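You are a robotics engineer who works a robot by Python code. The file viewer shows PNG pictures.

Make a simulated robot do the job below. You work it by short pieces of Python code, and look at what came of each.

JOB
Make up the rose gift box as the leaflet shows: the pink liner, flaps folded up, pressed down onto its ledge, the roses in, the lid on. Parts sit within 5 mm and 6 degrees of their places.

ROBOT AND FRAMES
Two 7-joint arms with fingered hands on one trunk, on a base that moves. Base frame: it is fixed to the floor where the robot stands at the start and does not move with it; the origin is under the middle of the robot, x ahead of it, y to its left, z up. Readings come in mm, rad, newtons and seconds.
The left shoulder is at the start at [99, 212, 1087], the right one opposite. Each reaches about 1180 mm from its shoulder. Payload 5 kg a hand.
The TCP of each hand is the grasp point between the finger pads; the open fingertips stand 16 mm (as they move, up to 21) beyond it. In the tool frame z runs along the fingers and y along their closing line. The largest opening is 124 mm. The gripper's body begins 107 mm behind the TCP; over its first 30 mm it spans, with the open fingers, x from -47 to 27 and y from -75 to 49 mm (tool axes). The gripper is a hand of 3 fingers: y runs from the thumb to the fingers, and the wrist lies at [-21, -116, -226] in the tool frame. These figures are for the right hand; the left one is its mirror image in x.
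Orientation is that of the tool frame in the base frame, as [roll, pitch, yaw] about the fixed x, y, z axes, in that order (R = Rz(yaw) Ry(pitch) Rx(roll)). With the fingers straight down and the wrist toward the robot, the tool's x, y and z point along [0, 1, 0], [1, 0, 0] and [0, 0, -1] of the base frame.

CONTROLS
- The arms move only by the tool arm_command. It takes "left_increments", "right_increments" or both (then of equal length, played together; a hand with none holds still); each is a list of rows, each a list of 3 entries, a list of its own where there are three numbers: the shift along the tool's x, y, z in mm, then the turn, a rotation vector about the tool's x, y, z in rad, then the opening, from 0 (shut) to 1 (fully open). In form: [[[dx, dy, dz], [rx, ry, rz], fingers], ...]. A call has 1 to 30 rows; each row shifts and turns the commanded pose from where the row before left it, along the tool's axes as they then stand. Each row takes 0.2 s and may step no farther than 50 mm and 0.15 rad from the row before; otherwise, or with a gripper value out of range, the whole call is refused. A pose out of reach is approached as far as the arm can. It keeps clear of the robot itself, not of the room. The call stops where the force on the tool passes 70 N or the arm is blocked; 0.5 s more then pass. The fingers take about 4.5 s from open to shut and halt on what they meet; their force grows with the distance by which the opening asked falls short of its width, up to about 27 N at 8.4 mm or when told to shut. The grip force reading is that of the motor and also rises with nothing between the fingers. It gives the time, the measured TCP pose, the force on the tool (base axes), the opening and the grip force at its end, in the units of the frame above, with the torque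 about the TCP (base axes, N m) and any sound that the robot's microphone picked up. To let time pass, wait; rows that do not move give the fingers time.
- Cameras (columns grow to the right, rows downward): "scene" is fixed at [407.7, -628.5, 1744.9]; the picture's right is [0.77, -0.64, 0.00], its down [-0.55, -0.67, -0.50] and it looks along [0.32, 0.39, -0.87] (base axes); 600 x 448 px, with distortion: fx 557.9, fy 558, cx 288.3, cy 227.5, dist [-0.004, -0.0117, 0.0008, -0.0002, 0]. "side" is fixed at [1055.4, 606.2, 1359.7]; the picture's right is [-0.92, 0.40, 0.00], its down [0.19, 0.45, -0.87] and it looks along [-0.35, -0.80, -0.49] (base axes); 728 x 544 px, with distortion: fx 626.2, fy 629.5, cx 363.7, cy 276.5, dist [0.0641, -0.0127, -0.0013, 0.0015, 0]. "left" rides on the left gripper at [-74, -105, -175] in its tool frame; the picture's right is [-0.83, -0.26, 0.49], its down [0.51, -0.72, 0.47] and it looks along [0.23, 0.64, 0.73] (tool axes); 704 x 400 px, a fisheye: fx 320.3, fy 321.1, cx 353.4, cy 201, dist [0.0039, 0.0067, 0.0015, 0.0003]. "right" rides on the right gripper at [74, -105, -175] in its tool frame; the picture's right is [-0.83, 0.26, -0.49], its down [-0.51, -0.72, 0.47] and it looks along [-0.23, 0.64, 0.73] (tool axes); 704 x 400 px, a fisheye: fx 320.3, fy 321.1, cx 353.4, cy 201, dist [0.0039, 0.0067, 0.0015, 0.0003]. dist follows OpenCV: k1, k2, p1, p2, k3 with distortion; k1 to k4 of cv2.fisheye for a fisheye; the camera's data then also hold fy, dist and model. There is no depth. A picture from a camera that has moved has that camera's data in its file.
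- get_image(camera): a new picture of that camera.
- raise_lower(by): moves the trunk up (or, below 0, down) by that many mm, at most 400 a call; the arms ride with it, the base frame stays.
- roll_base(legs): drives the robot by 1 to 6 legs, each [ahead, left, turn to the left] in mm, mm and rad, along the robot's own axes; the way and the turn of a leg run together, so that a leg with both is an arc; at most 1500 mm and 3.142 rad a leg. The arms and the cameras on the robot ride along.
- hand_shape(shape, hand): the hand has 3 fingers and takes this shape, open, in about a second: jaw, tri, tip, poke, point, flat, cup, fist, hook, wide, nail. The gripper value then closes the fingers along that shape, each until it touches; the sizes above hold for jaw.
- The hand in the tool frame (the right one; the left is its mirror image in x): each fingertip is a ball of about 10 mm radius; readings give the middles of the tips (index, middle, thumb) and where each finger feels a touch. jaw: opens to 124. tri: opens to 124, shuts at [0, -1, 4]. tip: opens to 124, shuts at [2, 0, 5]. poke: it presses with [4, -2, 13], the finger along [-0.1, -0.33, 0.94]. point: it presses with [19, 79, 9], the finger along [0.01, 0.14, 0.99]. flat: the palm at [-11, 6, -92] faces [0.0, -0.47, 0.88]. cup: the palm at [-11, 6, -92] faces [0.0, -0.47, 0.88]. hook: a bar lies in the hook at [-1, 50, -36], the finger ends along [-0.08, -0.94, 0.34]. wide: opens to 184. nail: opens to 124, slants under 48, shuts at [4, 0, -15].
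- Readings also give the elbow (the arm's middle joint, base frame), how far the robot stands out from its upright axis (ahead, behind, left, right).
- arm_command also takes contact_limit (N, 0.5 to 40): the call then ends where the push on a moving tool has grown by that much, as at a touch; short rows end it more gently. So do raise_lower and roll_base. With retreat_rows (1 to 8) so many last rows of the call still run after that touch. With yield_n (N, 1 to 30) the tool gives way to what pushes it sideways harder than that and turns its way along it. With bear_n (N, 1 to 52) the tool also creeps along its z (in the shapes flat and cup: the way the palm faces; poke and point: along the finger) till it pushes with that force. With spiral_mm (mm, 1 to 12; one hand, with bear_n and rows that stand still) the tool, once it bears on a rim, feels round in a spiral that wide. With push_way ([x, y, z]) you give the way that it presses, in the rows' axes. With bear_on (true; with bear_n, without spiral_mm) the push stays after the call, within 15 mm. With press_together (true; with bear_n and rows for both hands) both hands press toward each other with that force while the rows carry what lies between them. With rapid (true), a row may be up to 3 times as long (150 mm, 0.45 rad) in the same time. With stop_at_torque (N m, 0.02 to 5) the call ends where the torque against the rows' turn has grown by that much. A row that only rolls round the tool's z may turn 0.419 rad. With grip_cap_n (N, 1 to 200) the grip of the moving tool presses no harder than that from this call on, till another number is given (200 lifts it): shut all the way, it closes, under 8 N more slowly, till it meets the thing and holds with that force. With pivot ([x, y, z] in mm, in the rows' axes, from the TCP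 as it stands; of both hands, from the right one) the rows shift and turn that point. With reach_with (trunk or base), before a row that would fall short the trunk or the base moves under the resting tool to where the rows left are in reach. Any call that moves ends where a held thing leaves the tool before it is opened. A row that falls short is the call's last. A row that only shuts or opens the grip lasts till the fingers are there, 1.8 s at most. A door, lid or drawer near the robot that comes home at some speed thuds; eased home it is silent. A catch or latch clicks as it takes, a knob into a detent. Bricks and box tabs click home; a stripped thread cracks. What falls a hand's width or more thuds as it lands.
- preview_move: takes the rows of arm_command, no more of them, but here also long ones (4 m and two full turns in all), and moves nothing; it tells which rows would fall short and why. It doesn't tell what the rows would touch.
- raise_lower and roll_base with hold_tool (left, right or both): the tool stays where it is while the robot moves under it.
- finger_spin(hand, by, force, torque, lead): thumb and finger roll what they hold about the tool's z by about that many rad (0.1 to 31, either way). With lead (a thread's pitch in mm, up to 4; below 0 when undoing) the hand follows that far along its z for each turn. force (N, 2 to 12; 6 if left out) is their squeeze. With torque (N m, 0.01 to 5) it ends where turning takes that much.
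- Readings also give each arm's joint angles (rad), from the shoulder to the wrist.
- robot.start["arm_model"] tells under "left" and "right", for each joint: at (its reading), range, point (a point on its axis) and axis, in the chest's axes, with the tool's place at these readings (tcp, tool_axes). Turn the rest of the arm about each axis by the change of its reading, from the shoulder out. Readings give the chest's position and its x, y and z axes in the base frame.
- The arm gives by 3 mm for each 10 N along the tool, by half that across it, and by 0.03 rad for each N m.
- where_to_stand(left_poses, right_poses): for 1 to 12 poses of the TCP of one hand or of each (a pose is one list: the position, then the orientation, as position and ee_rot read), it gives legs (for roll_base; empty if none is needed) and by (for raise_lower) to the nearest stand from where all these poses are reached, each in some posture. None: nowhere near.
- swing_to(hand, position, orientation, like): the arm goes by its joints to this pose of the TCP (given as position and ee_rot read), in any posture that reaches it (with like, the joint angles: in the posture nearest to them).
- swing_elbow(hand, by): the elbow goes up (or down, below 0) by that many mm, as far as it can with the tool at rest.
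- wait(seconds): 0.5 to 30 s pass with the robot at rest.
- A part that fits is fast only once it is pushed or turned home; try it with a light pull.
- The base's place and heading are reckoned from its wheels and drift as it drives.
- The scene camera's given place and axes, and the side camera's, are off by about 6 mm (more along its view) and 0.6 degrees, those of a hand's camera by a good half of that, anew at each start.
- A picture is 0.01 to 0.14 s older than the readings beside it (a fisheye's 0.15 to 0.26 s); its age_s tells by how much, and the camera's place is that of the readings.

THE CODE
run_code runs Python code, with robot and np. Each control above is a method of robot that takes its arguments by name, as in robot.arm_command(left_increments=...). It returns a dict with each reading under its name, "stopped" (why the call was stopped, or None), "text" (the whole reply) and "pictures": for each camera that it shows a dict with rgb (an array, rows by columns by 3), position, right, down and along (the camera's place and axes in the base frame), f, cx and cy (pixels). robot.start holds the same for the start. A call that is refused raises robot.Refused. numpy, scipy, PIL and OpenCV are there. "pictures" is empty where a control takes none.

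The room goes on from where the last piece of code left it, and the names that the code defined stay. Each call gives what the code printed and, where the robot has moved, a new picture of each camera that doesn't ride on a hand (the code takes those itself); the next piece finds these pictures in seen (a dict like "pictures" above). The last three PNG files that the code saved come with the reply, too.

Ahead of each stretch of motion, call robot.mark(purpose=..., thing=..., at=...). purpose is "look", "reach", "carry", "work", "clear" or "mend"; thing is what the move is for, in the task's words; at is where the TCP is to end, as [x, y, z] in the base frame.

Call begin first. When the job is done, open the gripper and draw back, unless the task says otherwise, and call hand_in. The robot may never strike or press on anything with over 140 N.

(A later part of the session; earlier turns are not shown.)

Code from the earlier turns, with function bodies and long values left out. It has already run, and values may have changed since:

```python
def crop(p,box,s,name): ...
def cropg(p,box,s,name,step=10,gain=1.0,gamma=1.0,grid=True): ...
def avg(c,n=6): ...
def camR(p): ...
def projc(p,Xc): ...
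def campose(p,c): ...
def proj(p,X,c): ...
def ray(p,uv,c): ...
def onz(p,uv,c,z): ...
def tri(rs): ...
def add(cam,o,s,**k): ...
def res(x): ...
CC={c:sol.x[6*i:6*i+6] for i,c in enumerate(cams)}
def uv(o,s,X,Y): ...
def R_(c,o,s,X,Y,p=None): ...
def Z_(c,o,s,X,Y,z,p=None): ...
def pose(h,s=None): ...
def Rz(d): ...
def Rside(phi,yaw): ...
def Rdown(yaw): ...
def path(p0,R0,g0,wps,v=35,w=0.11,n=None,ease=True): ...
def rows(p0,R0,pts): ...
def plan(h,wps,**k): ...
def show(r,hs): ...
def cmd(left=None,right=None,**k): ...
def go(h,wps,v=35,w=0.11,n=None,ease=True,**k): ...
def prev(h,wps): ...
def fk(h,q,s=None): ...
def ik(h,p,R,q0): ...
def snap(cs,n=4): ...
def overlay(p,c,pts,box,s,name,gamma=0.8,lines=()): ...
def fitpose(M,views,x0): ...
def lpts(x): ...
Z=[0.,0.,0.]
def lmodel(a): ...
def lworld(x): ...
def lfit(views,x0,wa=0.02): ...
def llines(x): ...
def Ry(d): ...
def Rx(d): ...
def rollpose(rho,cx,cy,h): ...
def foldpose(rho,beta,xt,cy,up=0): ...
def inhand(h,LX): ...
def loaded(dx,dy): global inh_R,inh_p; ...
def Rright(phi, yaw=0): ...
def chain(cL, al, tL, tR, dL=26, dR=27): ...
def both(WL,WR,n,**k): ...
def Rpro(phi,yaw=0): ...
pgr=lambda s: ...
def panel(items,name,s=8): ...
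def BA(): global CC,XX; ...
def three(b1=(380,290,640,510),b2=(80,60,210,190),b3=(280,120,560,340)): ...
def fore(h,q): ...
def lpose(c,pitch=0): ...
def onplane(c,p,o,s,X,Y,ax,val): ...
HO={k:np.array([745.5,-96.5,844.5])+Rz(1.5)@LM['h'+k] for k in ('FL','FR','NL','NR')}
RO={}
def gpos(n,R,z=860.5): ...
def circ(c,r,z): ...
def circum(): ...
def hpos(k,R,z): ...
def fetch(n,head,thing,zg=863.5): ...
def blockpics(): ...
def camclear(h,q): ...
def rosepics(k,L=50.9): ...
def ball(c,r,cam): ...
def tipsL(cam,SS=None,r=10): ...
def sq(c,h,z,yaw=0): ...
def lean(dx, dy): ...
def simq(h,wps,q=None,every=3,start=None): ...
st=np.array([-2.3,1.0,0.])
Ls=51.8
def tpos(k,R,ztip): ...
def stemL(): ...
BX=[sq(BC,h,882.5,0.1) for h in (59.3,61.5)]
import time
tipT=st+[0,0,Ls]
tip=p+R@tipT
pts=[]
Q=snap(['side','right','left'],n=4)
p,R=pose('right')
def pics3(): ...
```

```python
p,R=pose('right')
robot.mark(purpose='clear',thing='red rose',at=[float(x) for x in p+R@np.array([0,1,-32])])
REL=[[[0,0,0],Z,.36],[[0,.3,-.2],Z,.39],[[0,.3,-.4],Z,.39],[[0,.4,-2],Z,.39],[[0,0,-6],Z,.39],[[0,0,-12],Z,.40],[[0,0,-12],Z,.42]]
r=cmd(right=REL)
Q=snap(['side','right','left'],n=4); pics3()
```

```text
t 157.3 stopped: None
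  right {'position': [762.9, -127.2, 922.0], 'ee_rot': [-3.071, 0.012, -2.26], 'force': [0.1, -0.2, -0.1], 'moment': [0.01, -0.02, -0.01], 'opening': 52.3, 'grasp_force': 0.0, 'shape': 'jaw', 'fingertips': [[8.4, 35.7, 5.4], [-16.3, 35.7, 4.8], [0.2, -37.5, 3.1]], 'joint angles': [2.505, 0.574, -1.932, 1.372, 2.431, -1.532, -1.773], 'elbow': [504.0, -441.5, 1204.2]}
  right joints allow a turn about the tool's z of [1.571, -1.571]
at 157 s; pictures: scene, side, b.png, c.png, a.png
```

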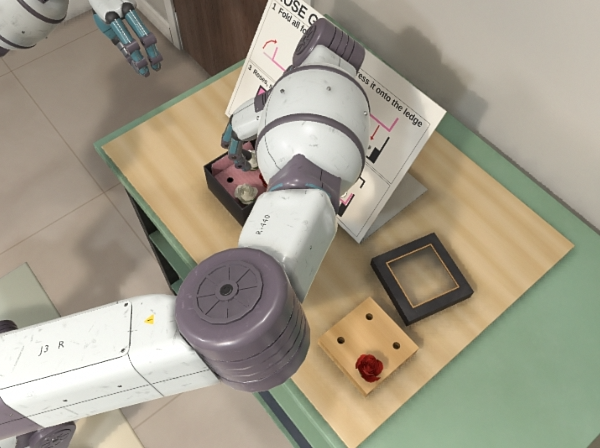

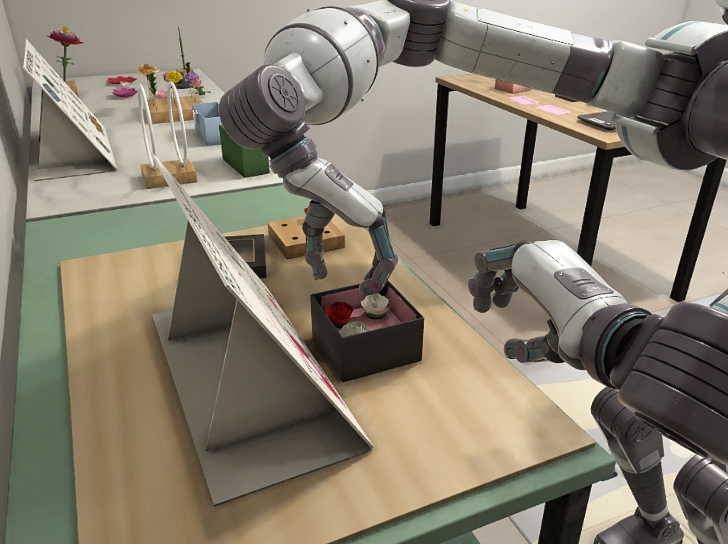

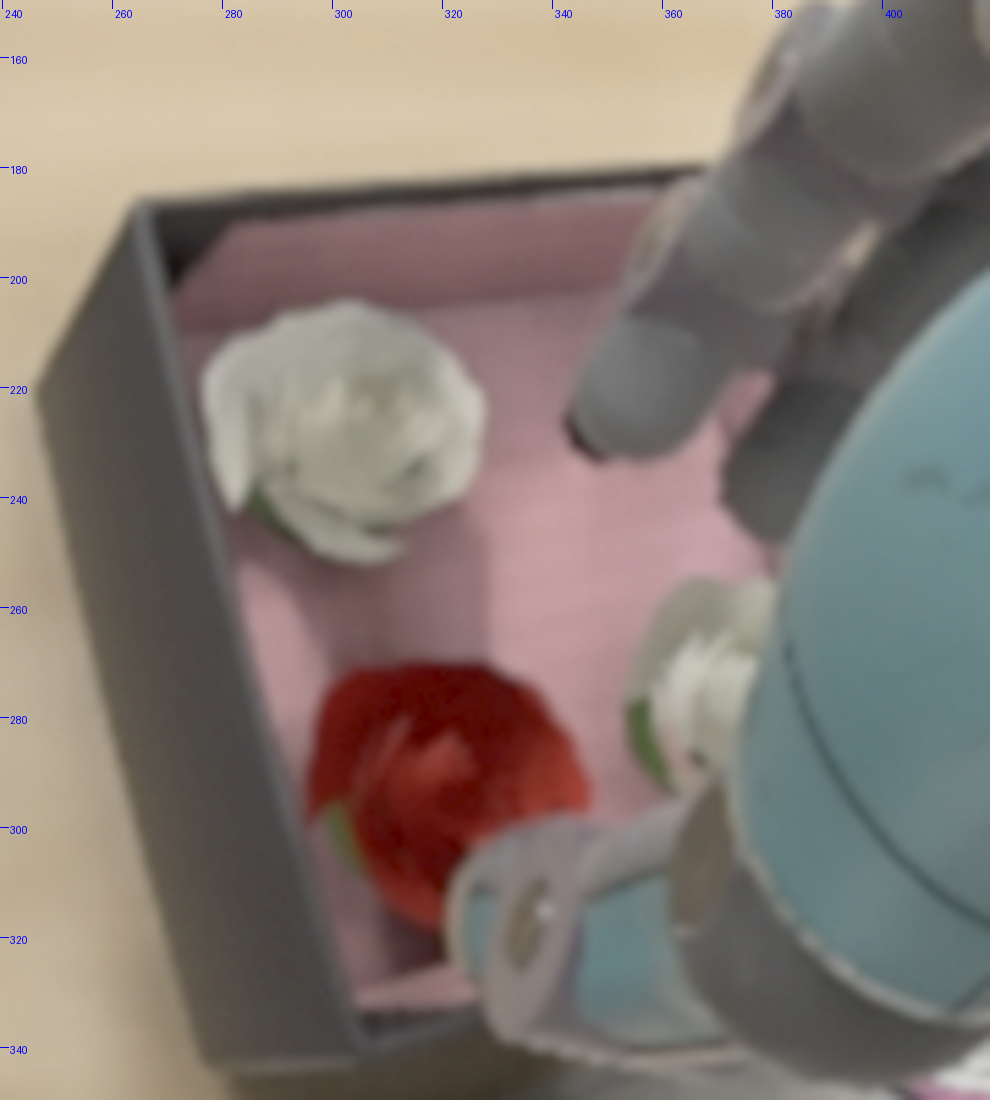

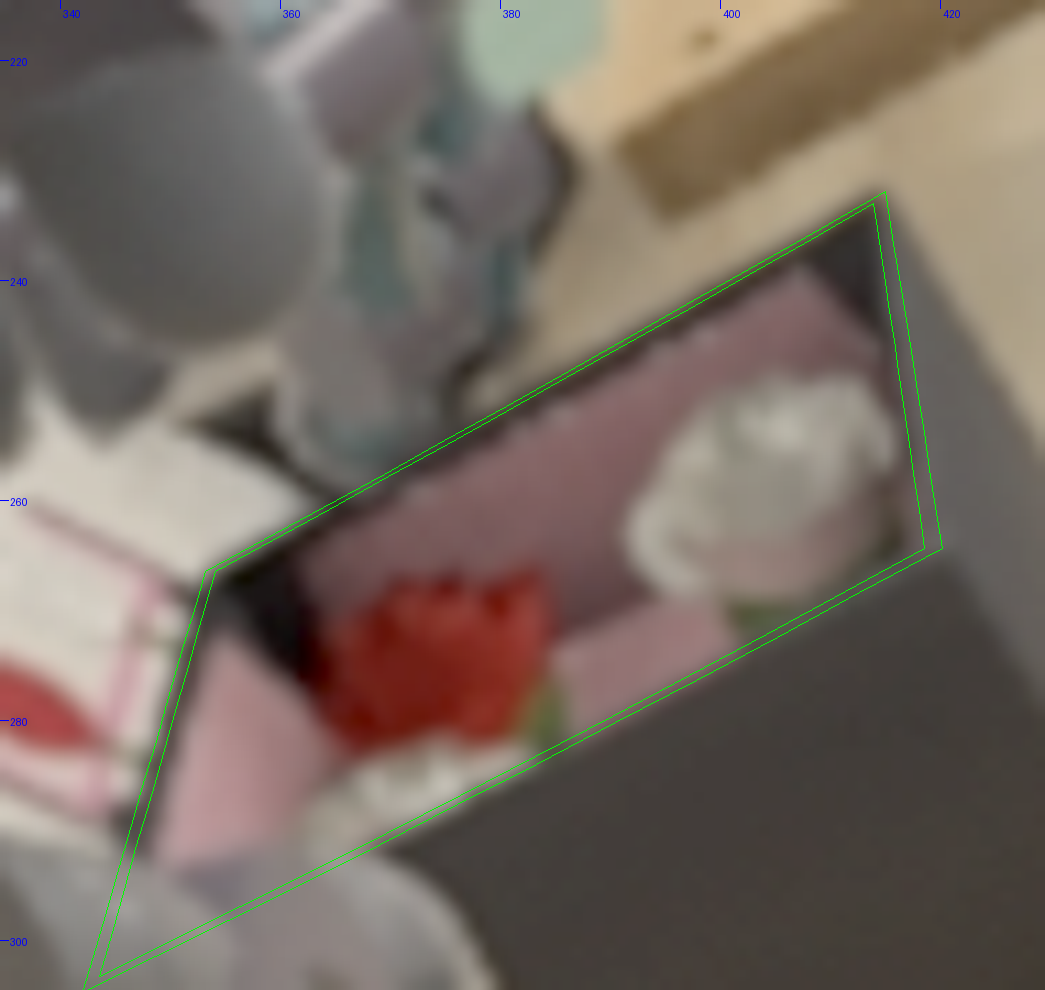

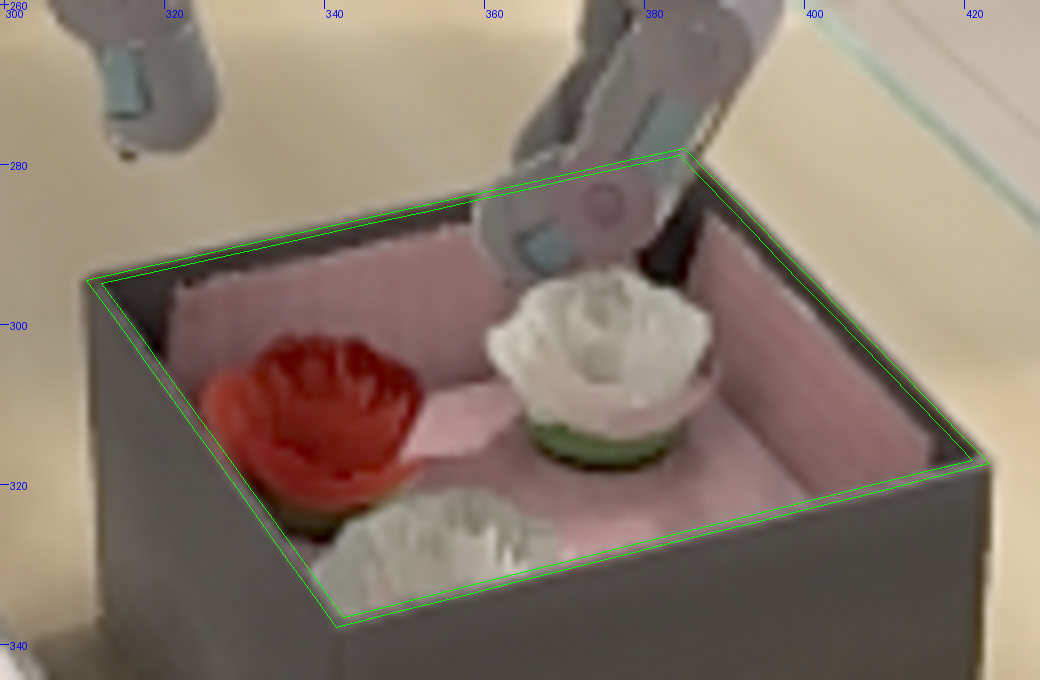

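```python
R1=Rdown(55); g=gpos('rNR',R1,868)
q=simq('right',[(np.array([750,-180,940.]),Rdown(130),.42),(g+[3,12,55],Rdown(60),.42),(g+[0,0,30],R1,.42),(g,R1,.42)])
R2=lean(2.3,-2.3)@Rdown(-40)
q=simq('right',[(g+[0,0,45],R1,.42),(np.array([685,-420,950.]),Rdown(38),.42),(tpos('NL',R2,903)+[-3,-18,0],R2,.42),(tpos('NL',R2,837),R2,.42)],q=q,start=(g,R1))
```

```text
0 [ 760. -140.  928.] 138 [ 2.51  0.61 -1.93  1.38  2.45 -1.53 -1.75] 0.0 (88, 63) [ 494. -457. 1204.]
3 [ 746. -197.  940.] 126 [ 2.54  0.74 -1.95  1.44  2.49 -1.49 -1.63] 0.0 (90, 61) [ 456. -510. 1202.]
6 [ 726. -279.  939.] 110 [ 2.6   0.94 -2.    1.54  2.45 -1.38 -1.47] 0.0 (87, 65) [ 390. -577. 1196.]
9 [ 704. -373.  936.] 92 [ 2.67  1.14 -2.05  1.6   2.38 -1.3  -1.29] 0.0 (82, 71) [ 310. -633. 1178.]
12 [ 684. -455.  930.] 74 [ 2.73  1.31 -2.08  1.64  2.27 -1.24 -1.1 ] 0.0 (74, 79) [ 240. -666. 1152.]
15 [ 672. -505.  921.] 59 [ 2.77  1.42 -2.1   1.67  2.14 -1.17 -0.89] 0.0 (63, 88) [ 193. -681. 1128.]
18 [ 670. -514.  868.] 55 [ 2.72  1.45 -2.14  1.69  2.11 -1.06 -0.88] 0.0 (53, 94) [ 183. -683. 1115.]
0 [ 670. -514.  886.] 55 [ 2.74  1.45 -2.12  1.69  2.1  -1.09 -0.86] 0.0 (55, 93) [ 182. -683. 1118.]
3 [ 672. -500.  929.] 50 [ 2.8   1.45 -2.09  1.74  2.04 -1.11 -0.69] 0.0 (49, 97) [ 180. -683. 1123.]
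6 [ 686. -415.  950.] 37 [ 2.84  1.39 -2.1   1.91  1.81 -1.   -0.18] 0.0 (7, 108) [ 201. -677. 1143.]
9 [ 695. -323.  952.] 18 [ 2.85  1.26 -2.12  2.07  1.47 -0.99  0.55] 0.0 (-52, 95) [ 250. -658. 1181.]
12 [ 704. -222.  954.] -2 [ 2.83  1.01 -2.1   2.14  1.27 -1.15  1.24] 0.0 (-95, 52) [ 338. -599. 1240.]
15 [ 711. -139.  955.] -22 [ 2.8   0.74 -2.06  2.1   1.3  -1.35  1.73] 0.0 (-105, 25) [ 417. -511. 1286.]
18 [716. -91. 955.] -39 [ 2.78  0.56 -2.04  2.    1.42 -1.51  2.04] 0.0 (-98, 47) [ 460. -440. 1306.]
21 [718. -73. 907.] -40 [ 2.71  0.51 -2.07  1.99  1.38 -1.49  2.13] 0.0 (-96, 50) [ 484. -417. 1287.]
22 [719. -70. 889.] -40 [ 2.69  0.5  -2.08  1.99  1.35 -1.47  2.15] 0.0 (-96, 51) [ 491. -413. 1278.]
at 157 s; pictures: none, as the robot has not moved
```

```python
off=np.array([-2.7,0.8,0.]); R1=Rdown(55); g=gpos('rNR',R1,868)
robot.mark(purpose='reach',thing='red rose',at=[float(x) for x in g])
r=go('right',[(np.array([750,-180,940.]),Rdown(130),.42),(g+[3,12,55],Rdown(60),.42),(g+[0,0,28],R1,.42)],v=30,w=0.115)
Q=snap(['side','scene','right','left'])
overlay(Q['right'],CC['right'],[],(220,120,460,380),4,'b.png',lines=[circ(RO[k],23.5,860) for k in ('rNR',)]+[circ(RO[k],6,835.7) for k in ('wFL','wFR','rNL')]+tipsL(Q['right']))
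overlay(Q['scene'],CC['scene'],[HO['NL']],(195,125,305,235),9,'c.png',gamma=0.7,lines=BX)
overlay(Q['side'],CC['side'],[],(270,150,440,390),4.5,'a.png',gamma=0.7,lines=tipsL(Q['side']))
```

```text
t 161.5 stopped: None
  right {'position': [668.9, -512.3, 896.8], 'ee_rot': [3.14, 0.0, 2.526], 'force': [-0.2, -0.3, 0.3], 'moment': [0.0, 0.04, 0.0], 'opening': 52.4, 'grasp_force': 0.1, 'shape': 'jaw', 'fingertips': [[8.4, 35.7, 5.4], [-16.3, 35.7, 4.8], [0.2, -37.5, 3.1]], 'joint angles': [2.578, 1.463, -1.913, 1.696, 2.077, -1.131, -0.829], 'elbow': [181.1, -682.4, 1107.3]}
  right joints allow a turn about the tool's z of [3.491, -2.443]
at 161 s; pictures: scene, side, b.png, c.png, a.png
```

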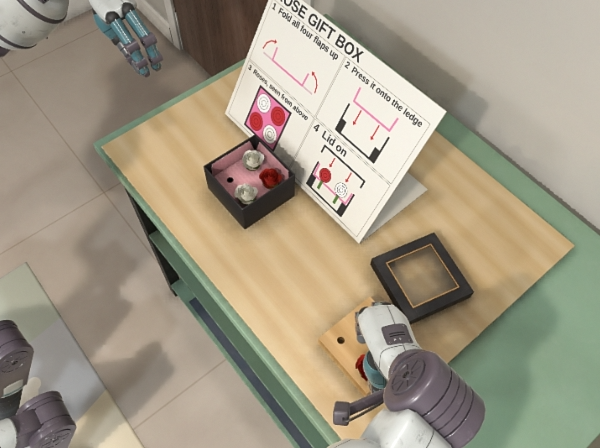

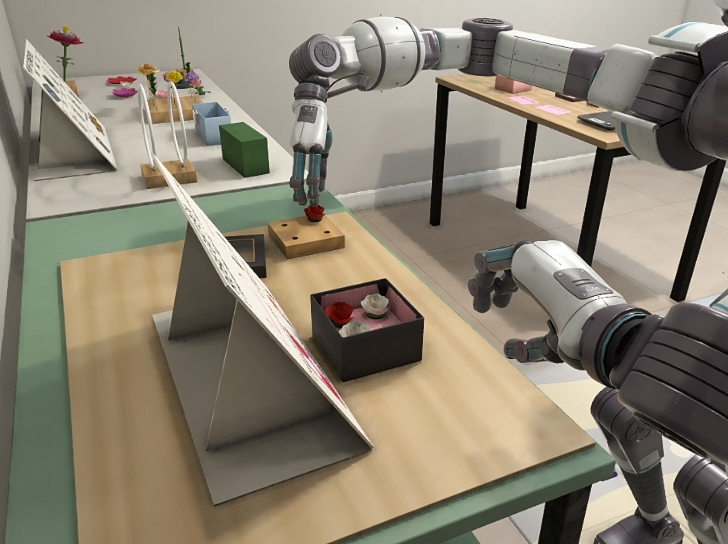

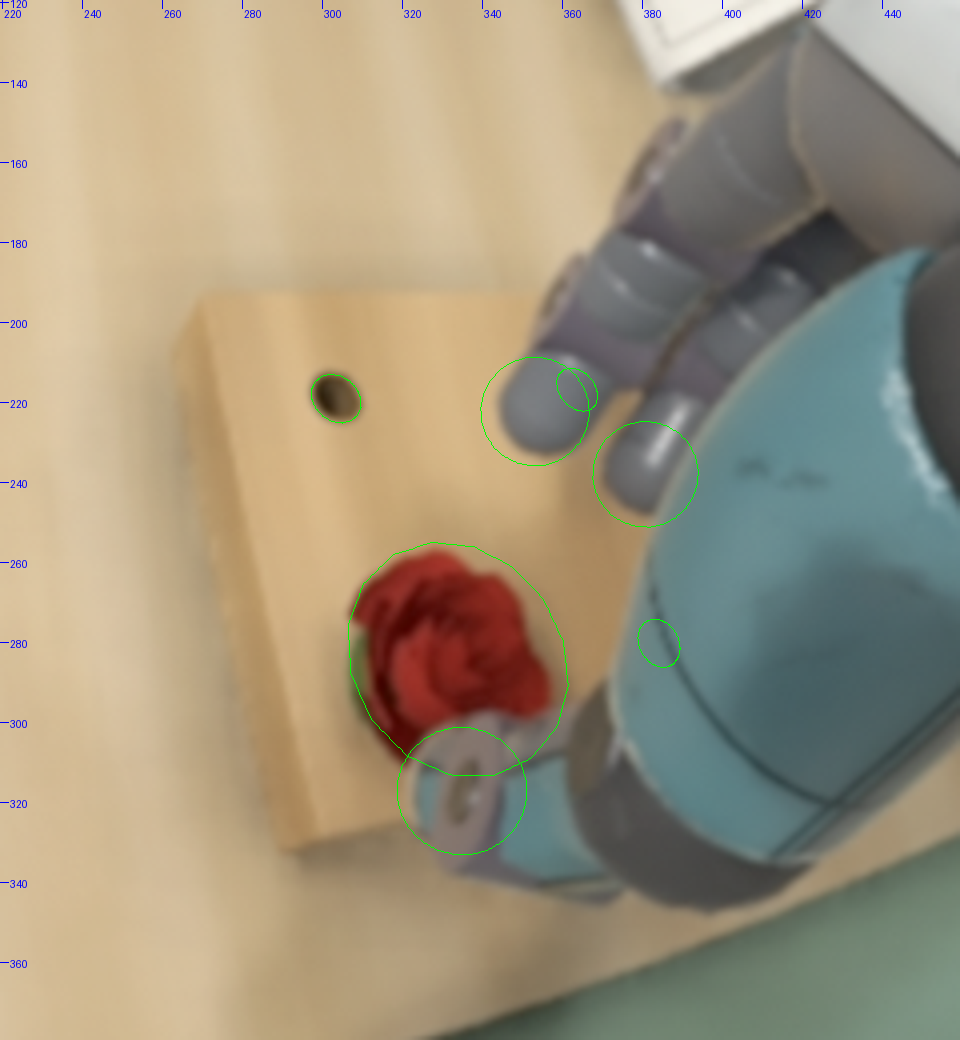

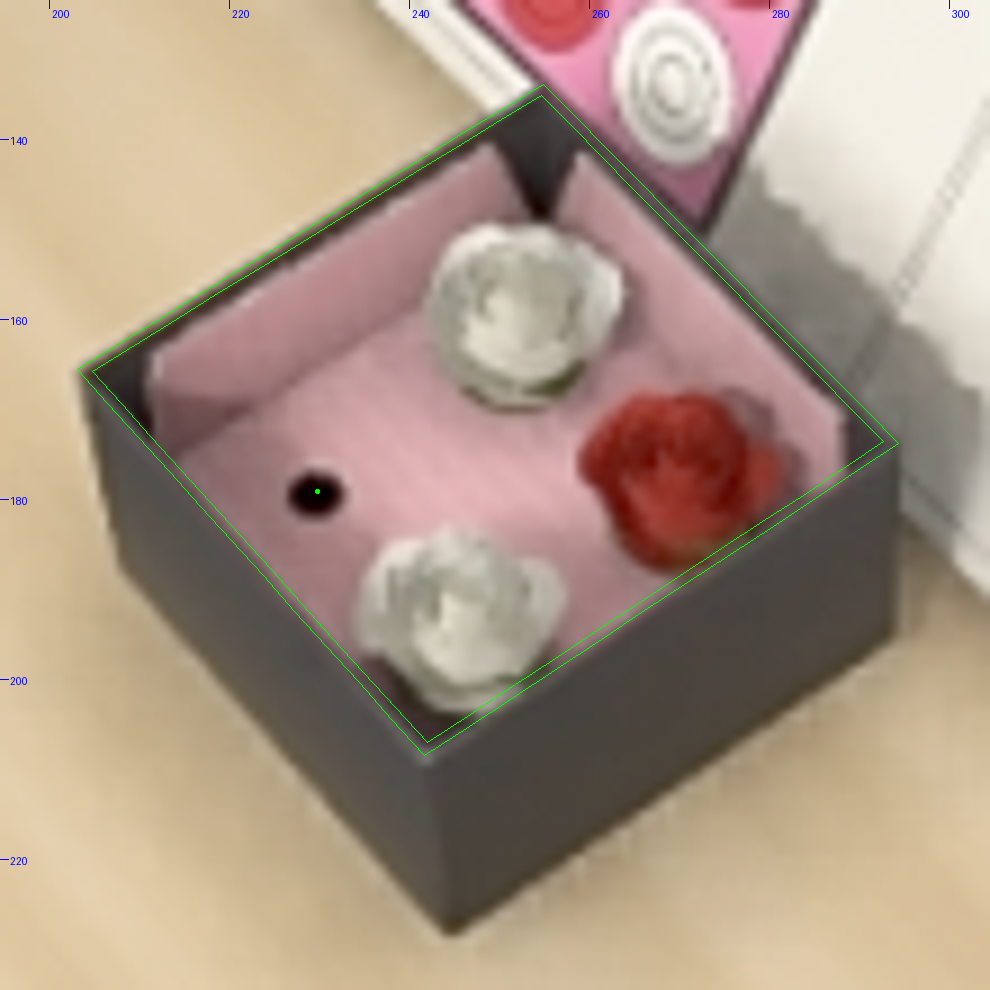

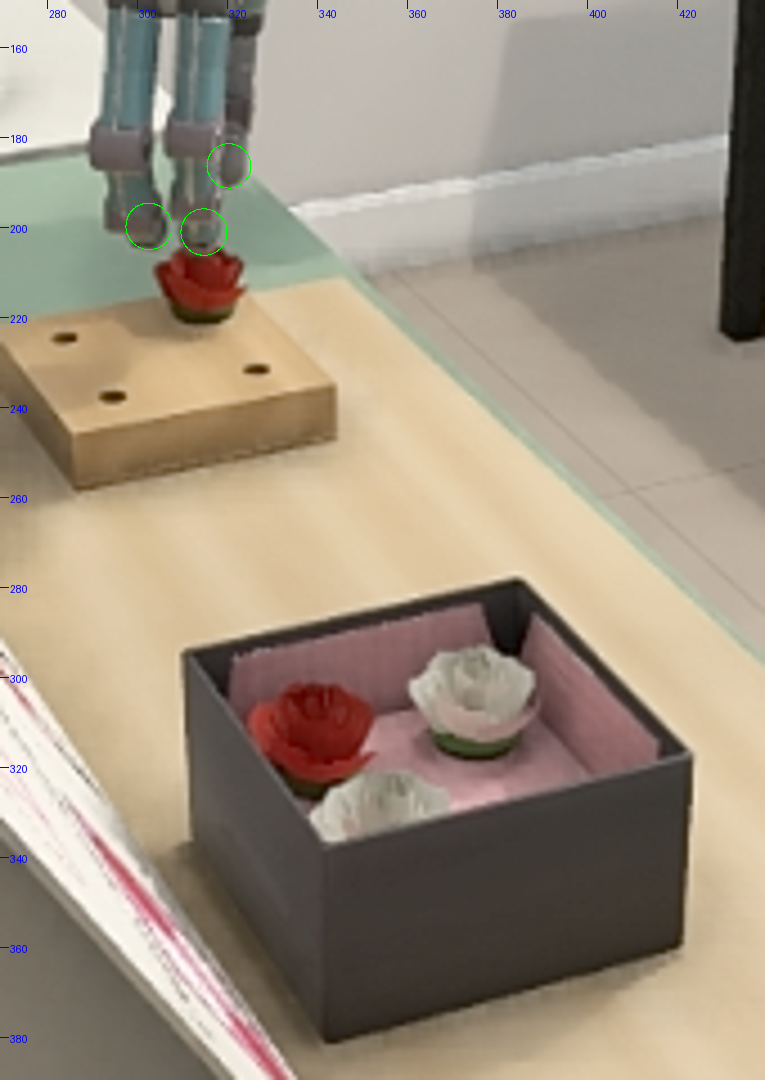

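```python
QL=Q
HO['NL']=Z_('scene',(195,125),9,316,495,844.5,p=Q['scene']); print(HO['NL'])
g=gpos('rNR',R1,867)
r=go('right',[(g,R1,.42)],v=12)
r=cmd(right=[[Z,Z,0.15],[Z,Z,0.15]],grip_cap_n=5)
print(circum())
Q=snap(['side','right'])
overlay(Q['right'],CC['right'],[],(280,190,420,340),6,'b.png',gamma=0.6)
```

```text
[715.48 -71.29 844.5 ]
t 162.6 stopped: None
  right {'position': [672.5, -513.9, 867.2], 'ee_rot': [3.139, -0.003, 2.529], 'force': [-0.3, -0.4, -0.1], 'moment': [0.0, 0.01, 0.0], 'opening': 52.4, 'grasp_force': 0.1, 'shape': 'jaw', 'fingertips': [[8.4, 35.7, 5.4], [-16.3, 35.7, 4.8], [0.2, -37.5, 3.1]], 'joint angles': [2.525, 1.459, -1.92, 1.688, 2.082, -1.084, -0.862], 'elbow': [185.2, -681.9, 1101.8]}
  right joints allow a turn about the tool's z of [3.491, -2.443]
t 163.9 stopped: None
  right {'position': [672.3, -513.9, 867.5], 'ee_rot': [3.141, -0.003, 2.528], 'force': [-0.7, 0.9, -0.2], 'mean force': [-0.11, 0.0, 0.11], 'moment': [0.0, -0.02, 0.03], 'opening': 40.6, 'grasp_force': 5.5, 'shape': 'jaw', 'fingertips': [[9.6, 30.5, 4.9], [-15.5, 26.9, 5.0], [0.7, -33.9, 4.0]], 'touch': [[6.3, 23.8, 4.4], [-9.8, 20.0, 4.3], [-1.1, -24.8, 2.5]], 'joint angles': [2.527, 1.459, -1.92, 1.688, 2.08, -1.084, -0.862], 'elbow': [185.7, -683.9, 1105.0]}
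  right joints allow a turn about the tool's z of [3.491, -2.443]
[ 1.22 -0.39 24.51]
at 164 s; pictures: scene, side, b.png
```

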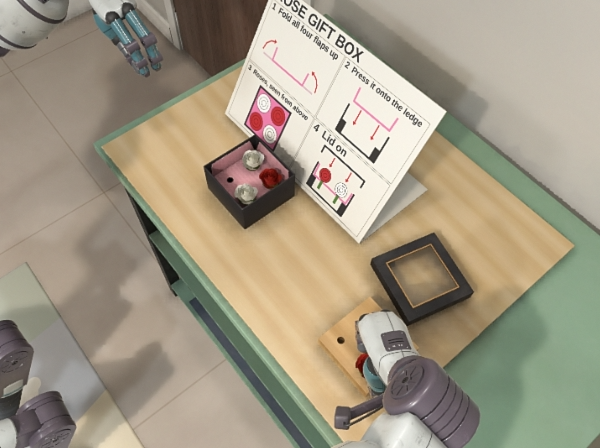

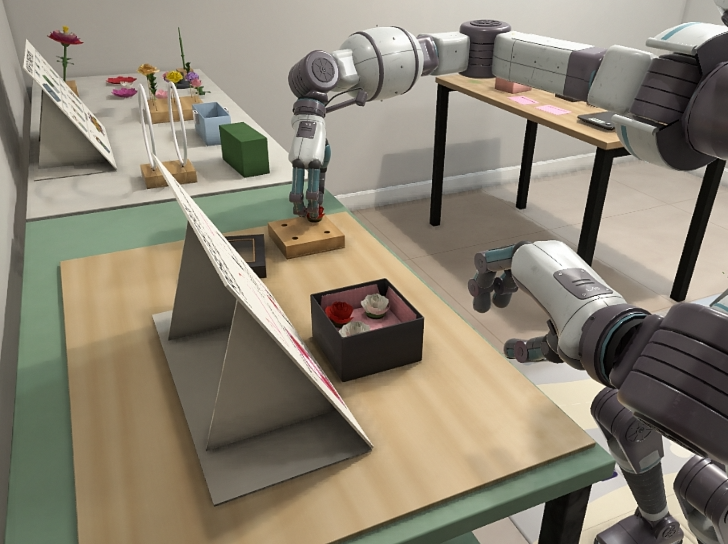

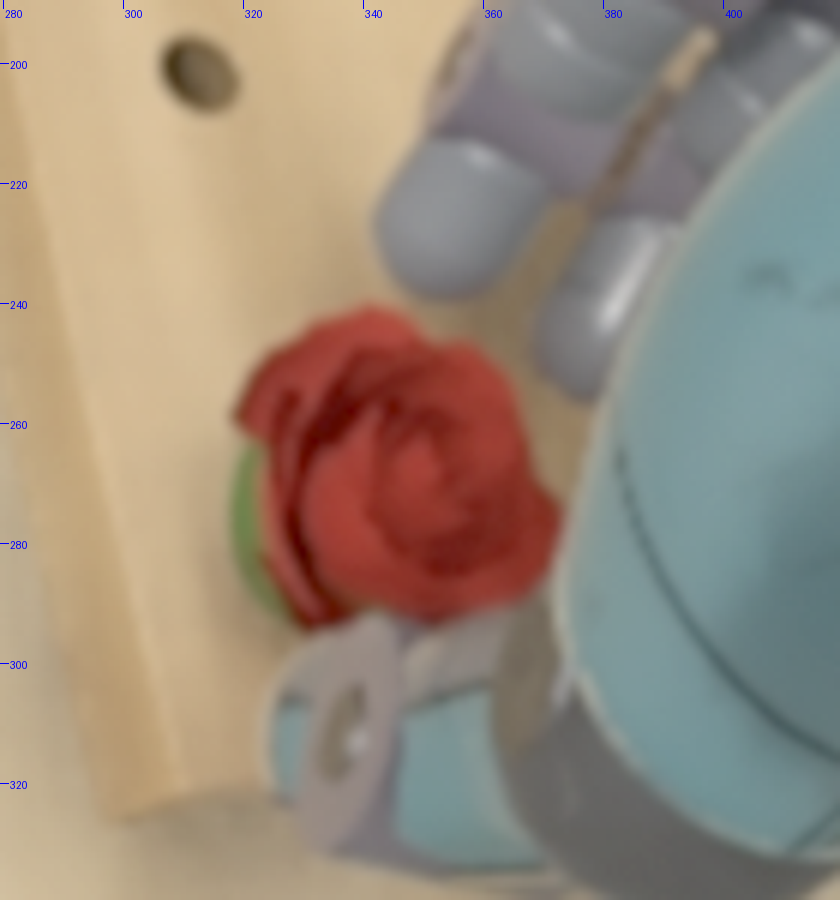

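```python
st=np.array([0.3,-0.4,0.]); Ls=53.1
p,R=pose('right'); R2=lean(2.5,-2.0)@Rdown(-42)
robot.mark(purpose='carry',thing='red rose',at=[float(x) for x in tpos('NL',R2,837)])
W=[(p+[0,0,45],R,.15),(np.array([685,-420,950.]),Rdown(36),.15),(tpos('NL',R2,903)+[-2,-18,0],R2,.15),(tpos('NL',R2,885),R2,.15),(tpos('NL',R2,853),R2,.15)]
rw=plan('right',W,v=28,w=0.115)+[[[0,0,1.],Z,.15]]; print(len(rw))
t=robot.preview_move(right_increments=rw)['text']; print(t)
if 'every row' in t:
    r=cmd(right=rw); print(circum())
    Q=snap(['side','scene','right','left'],n=6)
    p,R=pose('right'); print('tip',p+R@(st+[0,0,Ls]),HO['NL'])
    overlay(Q['right'],CC['right'],[],(240,160,420,360),5.5,'b.png',gamma=0.6,lines=stemL()+BX+tipsL(Q['right'])+[circ(HO['NL'],6.5,844.5)])
    overlay(Q['left'],CC['left'],[],(345,215,440,305),11,'c.png',gamma=0.6,lines=stemL()+BX+tipsL(Q['left'])+[circ(HO['NL'],6.5,844.5)])
    overlay(Q['side'],CC['side'],[],(350,265,430,345),13,'a.png',gamma=0.6,lines=stemL()+BX+tipsL(Q['side'])+[circ(HO['NL'],6.5,844.5)])
```

```text
25
every row is in reach
right fingertips at the last pose, as now bent (base frame): [[743.0, -86.0, 897.0], [724.0, -103.0, 898.0], [689.0, -51.0, 902.0]]
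t 169.3 stopped: None
  right {'position': [713.9, -74.0, 903.3], 'ee_rot': [-3.09, 0.001, 0.845], 'force': [-0.6, 0.0, 0.9], 'moment': [0.0, -0.04, 0.03], 'opening': 40.2, 'grasp_force': 4.6, 'shape': 'jaw', 'fingertips': [[7.6, 29.9, 5.2], [-15.5, 26.9, 5.0], [0.8, -32.9, 3.9]], 'touch': [[5.0, 23.3, 4.2], [-10.3, 20.9, 4.2], [-1.5, -25.3, 3.2]], 'joint angles': [2.539, 0.564, -1.862, 1.998, 1.283, -1.674, 2.124], 'elbow': [502.4, -436.8, 1220.1]}
  right joints allow a turn about the tool's z of [1.571, -4.712]
[-0.23 -0.26 23.66]
tip [711.72 -71.73 850.29] [715.48 -71.29 844.5 ]
at 169 s; pictures: scene, side, b.png, c.png, a.png
```

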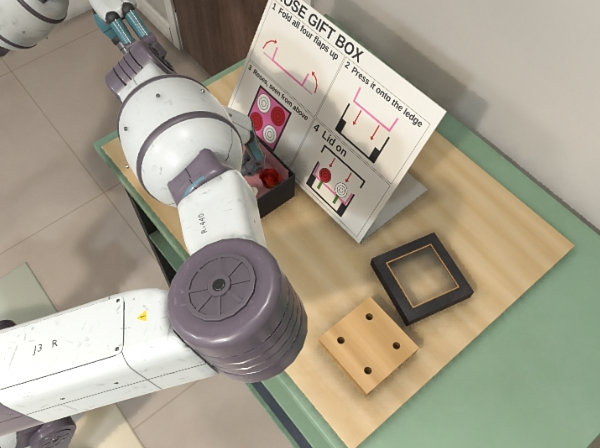

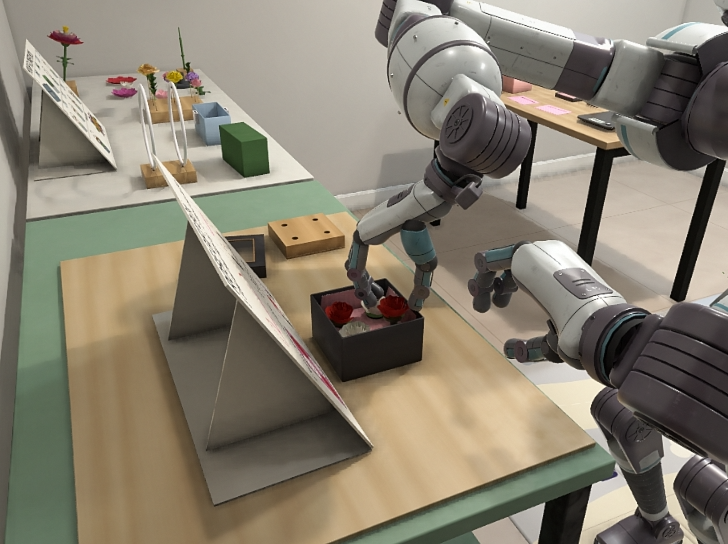

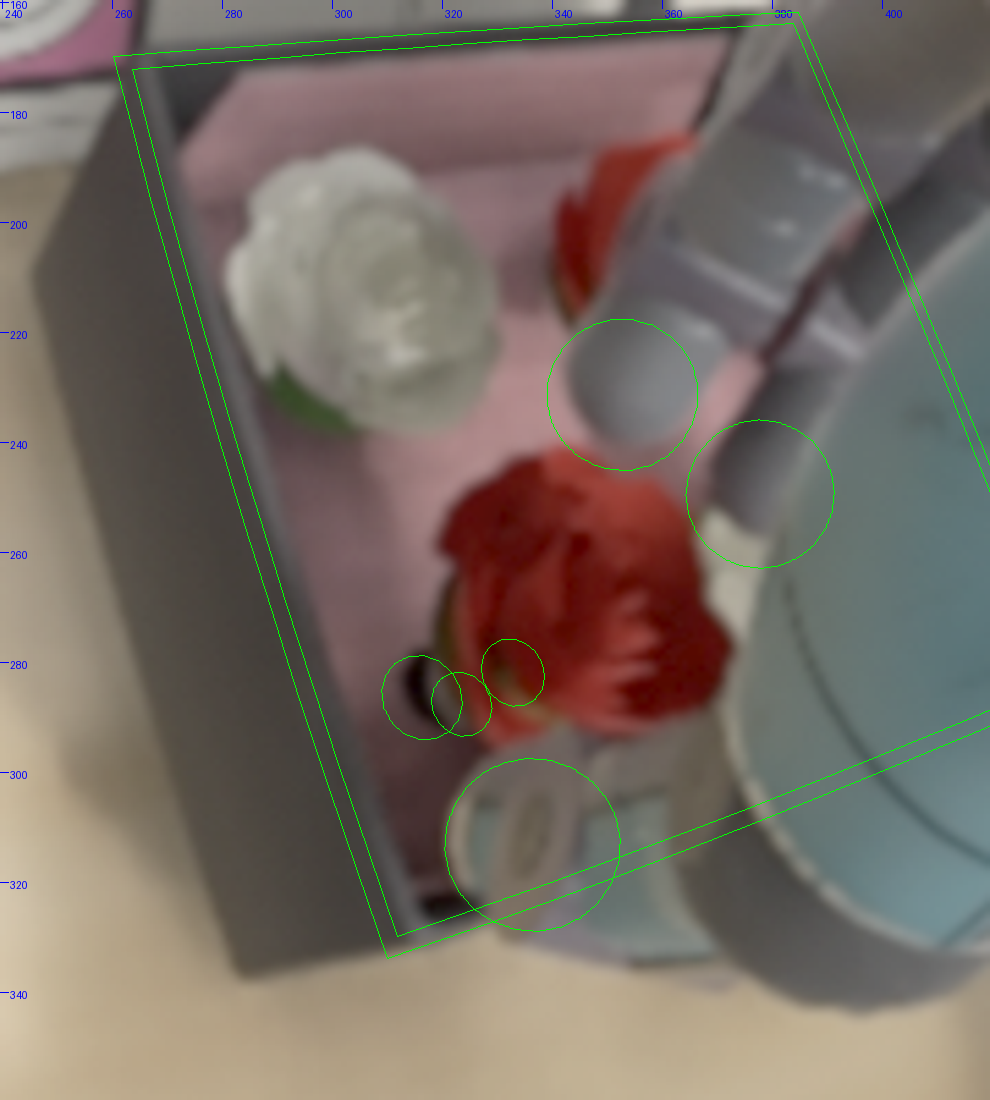

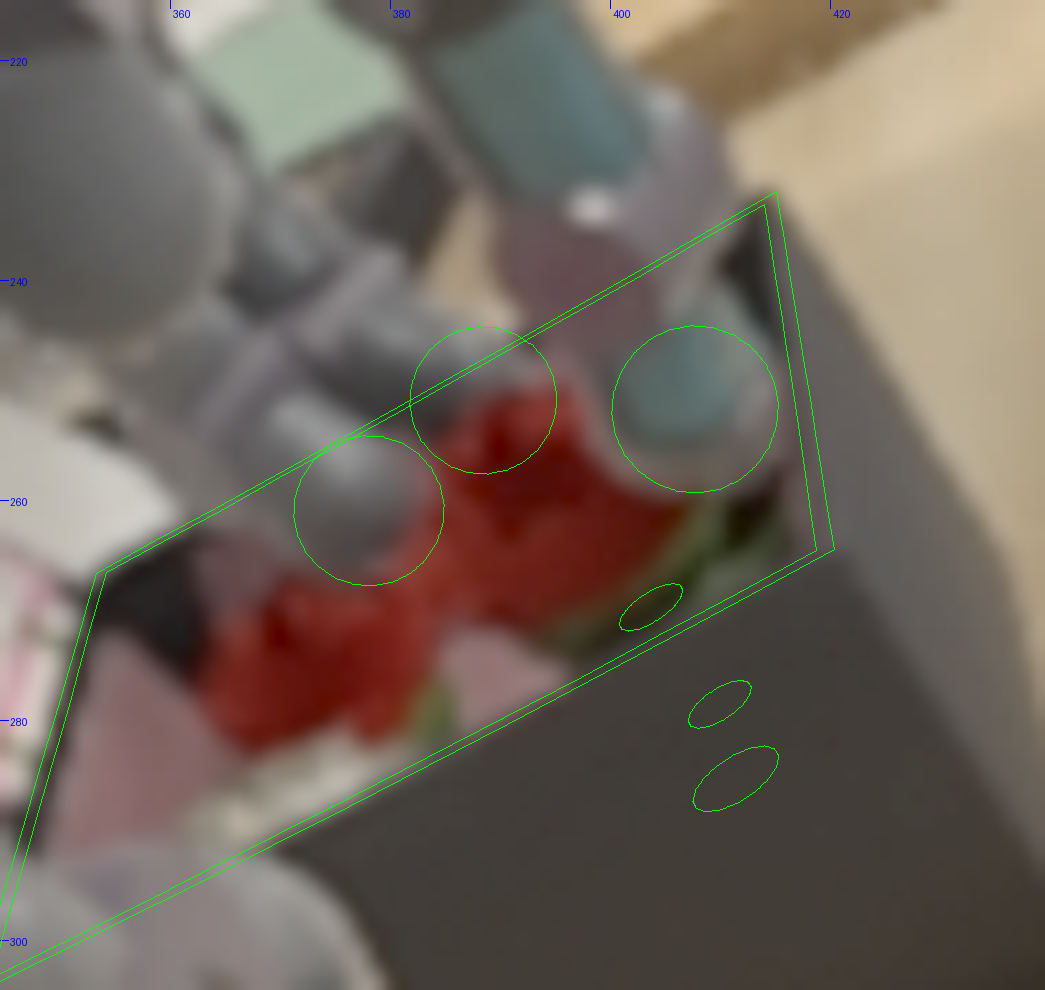

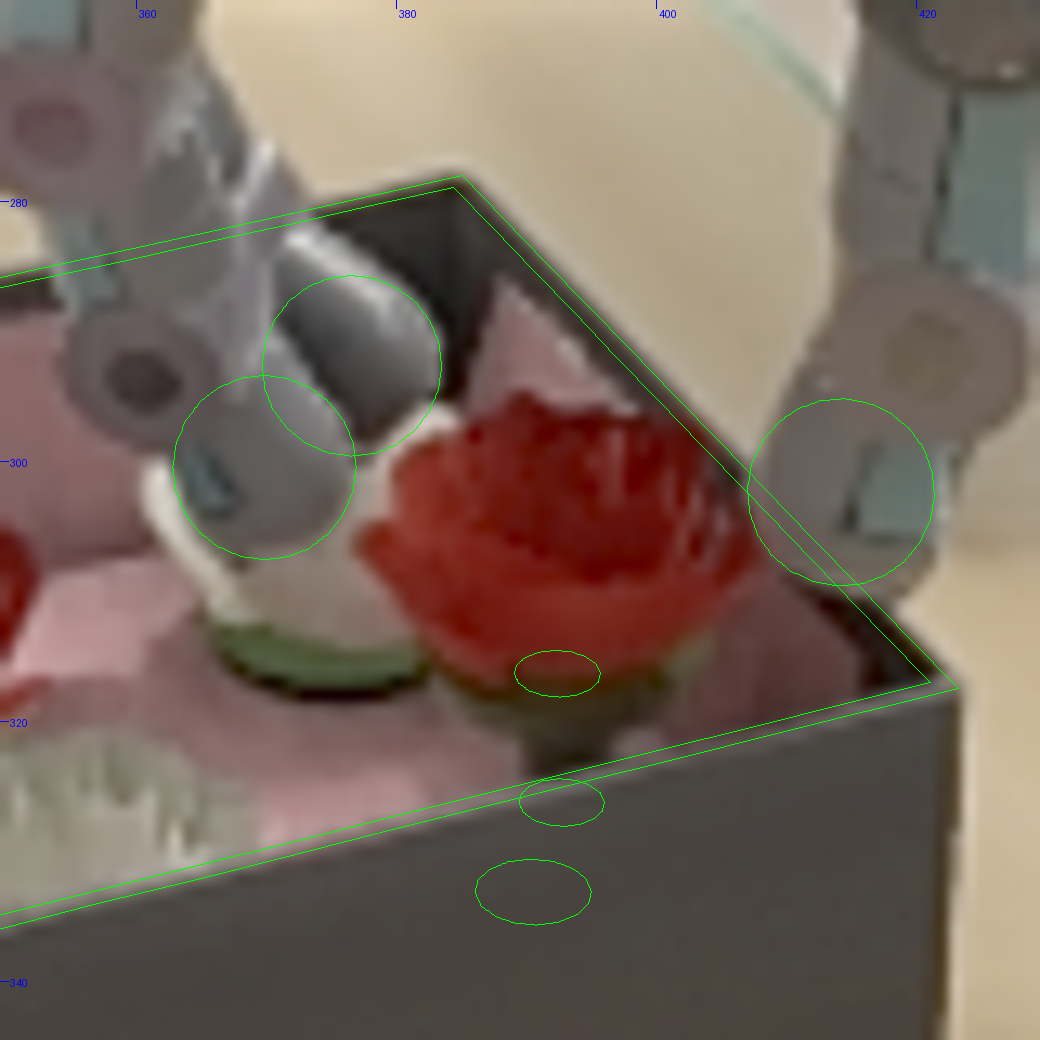

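```python
p,R=pose('right')
pts=[(p+d,R,.15) for d in ([2.3,.1,-1],[4.2,.3,-2.7],[4.2,.3,-5.5],[4.2,.3,-8.5],[4.2,.3,-11],[4.2,.3,-13],[4.2,.3,-14.5])]
r=cmd(right=rows(p,R,pts),contact_limit=2.5)
Q=snap(['side','right','left'],n=4)
p,R=pose('right'); print('tip',p+R@(st+[0,0,Ls]),HO['NL'])
pics3()
```

```text
t 171.1 stopped: None
  right {'position': [718.3, -73.9, 889.4], 'ee_rot': [-3.09, 0.001, 0.845], 'force': [-1.1, -0.5, 1.7], 'moment': [0.0, 0.0, -0.02], 'opening': 40.3, 'grasp_force': 5.3, 'shape': 'jaw', 'fingertips': [[7.6, 29.9, 5.2], [-15.2, 26.8, 5.7], [-0.2, -32.5, 4.1]], 'touch': [[6.4, 23.4, 6.7], [-10.3, 20.8, 3.8], [-1.4, -25.0, 3.4]], 'joint angles': [2.517, 0.559, -1.869, 1.986, 1.26, -1.663, 2.126], 'elbow': [501.9, -436.6, 1209.2]}
  right joints allow a turn about the tool's z of [1.396, -4.712]
tip [716.12 -71.63 836.39] [715.48 -71.29 844.5 ]
at 171 s; pictures: scene, side, b.png, c.png, a.png
```

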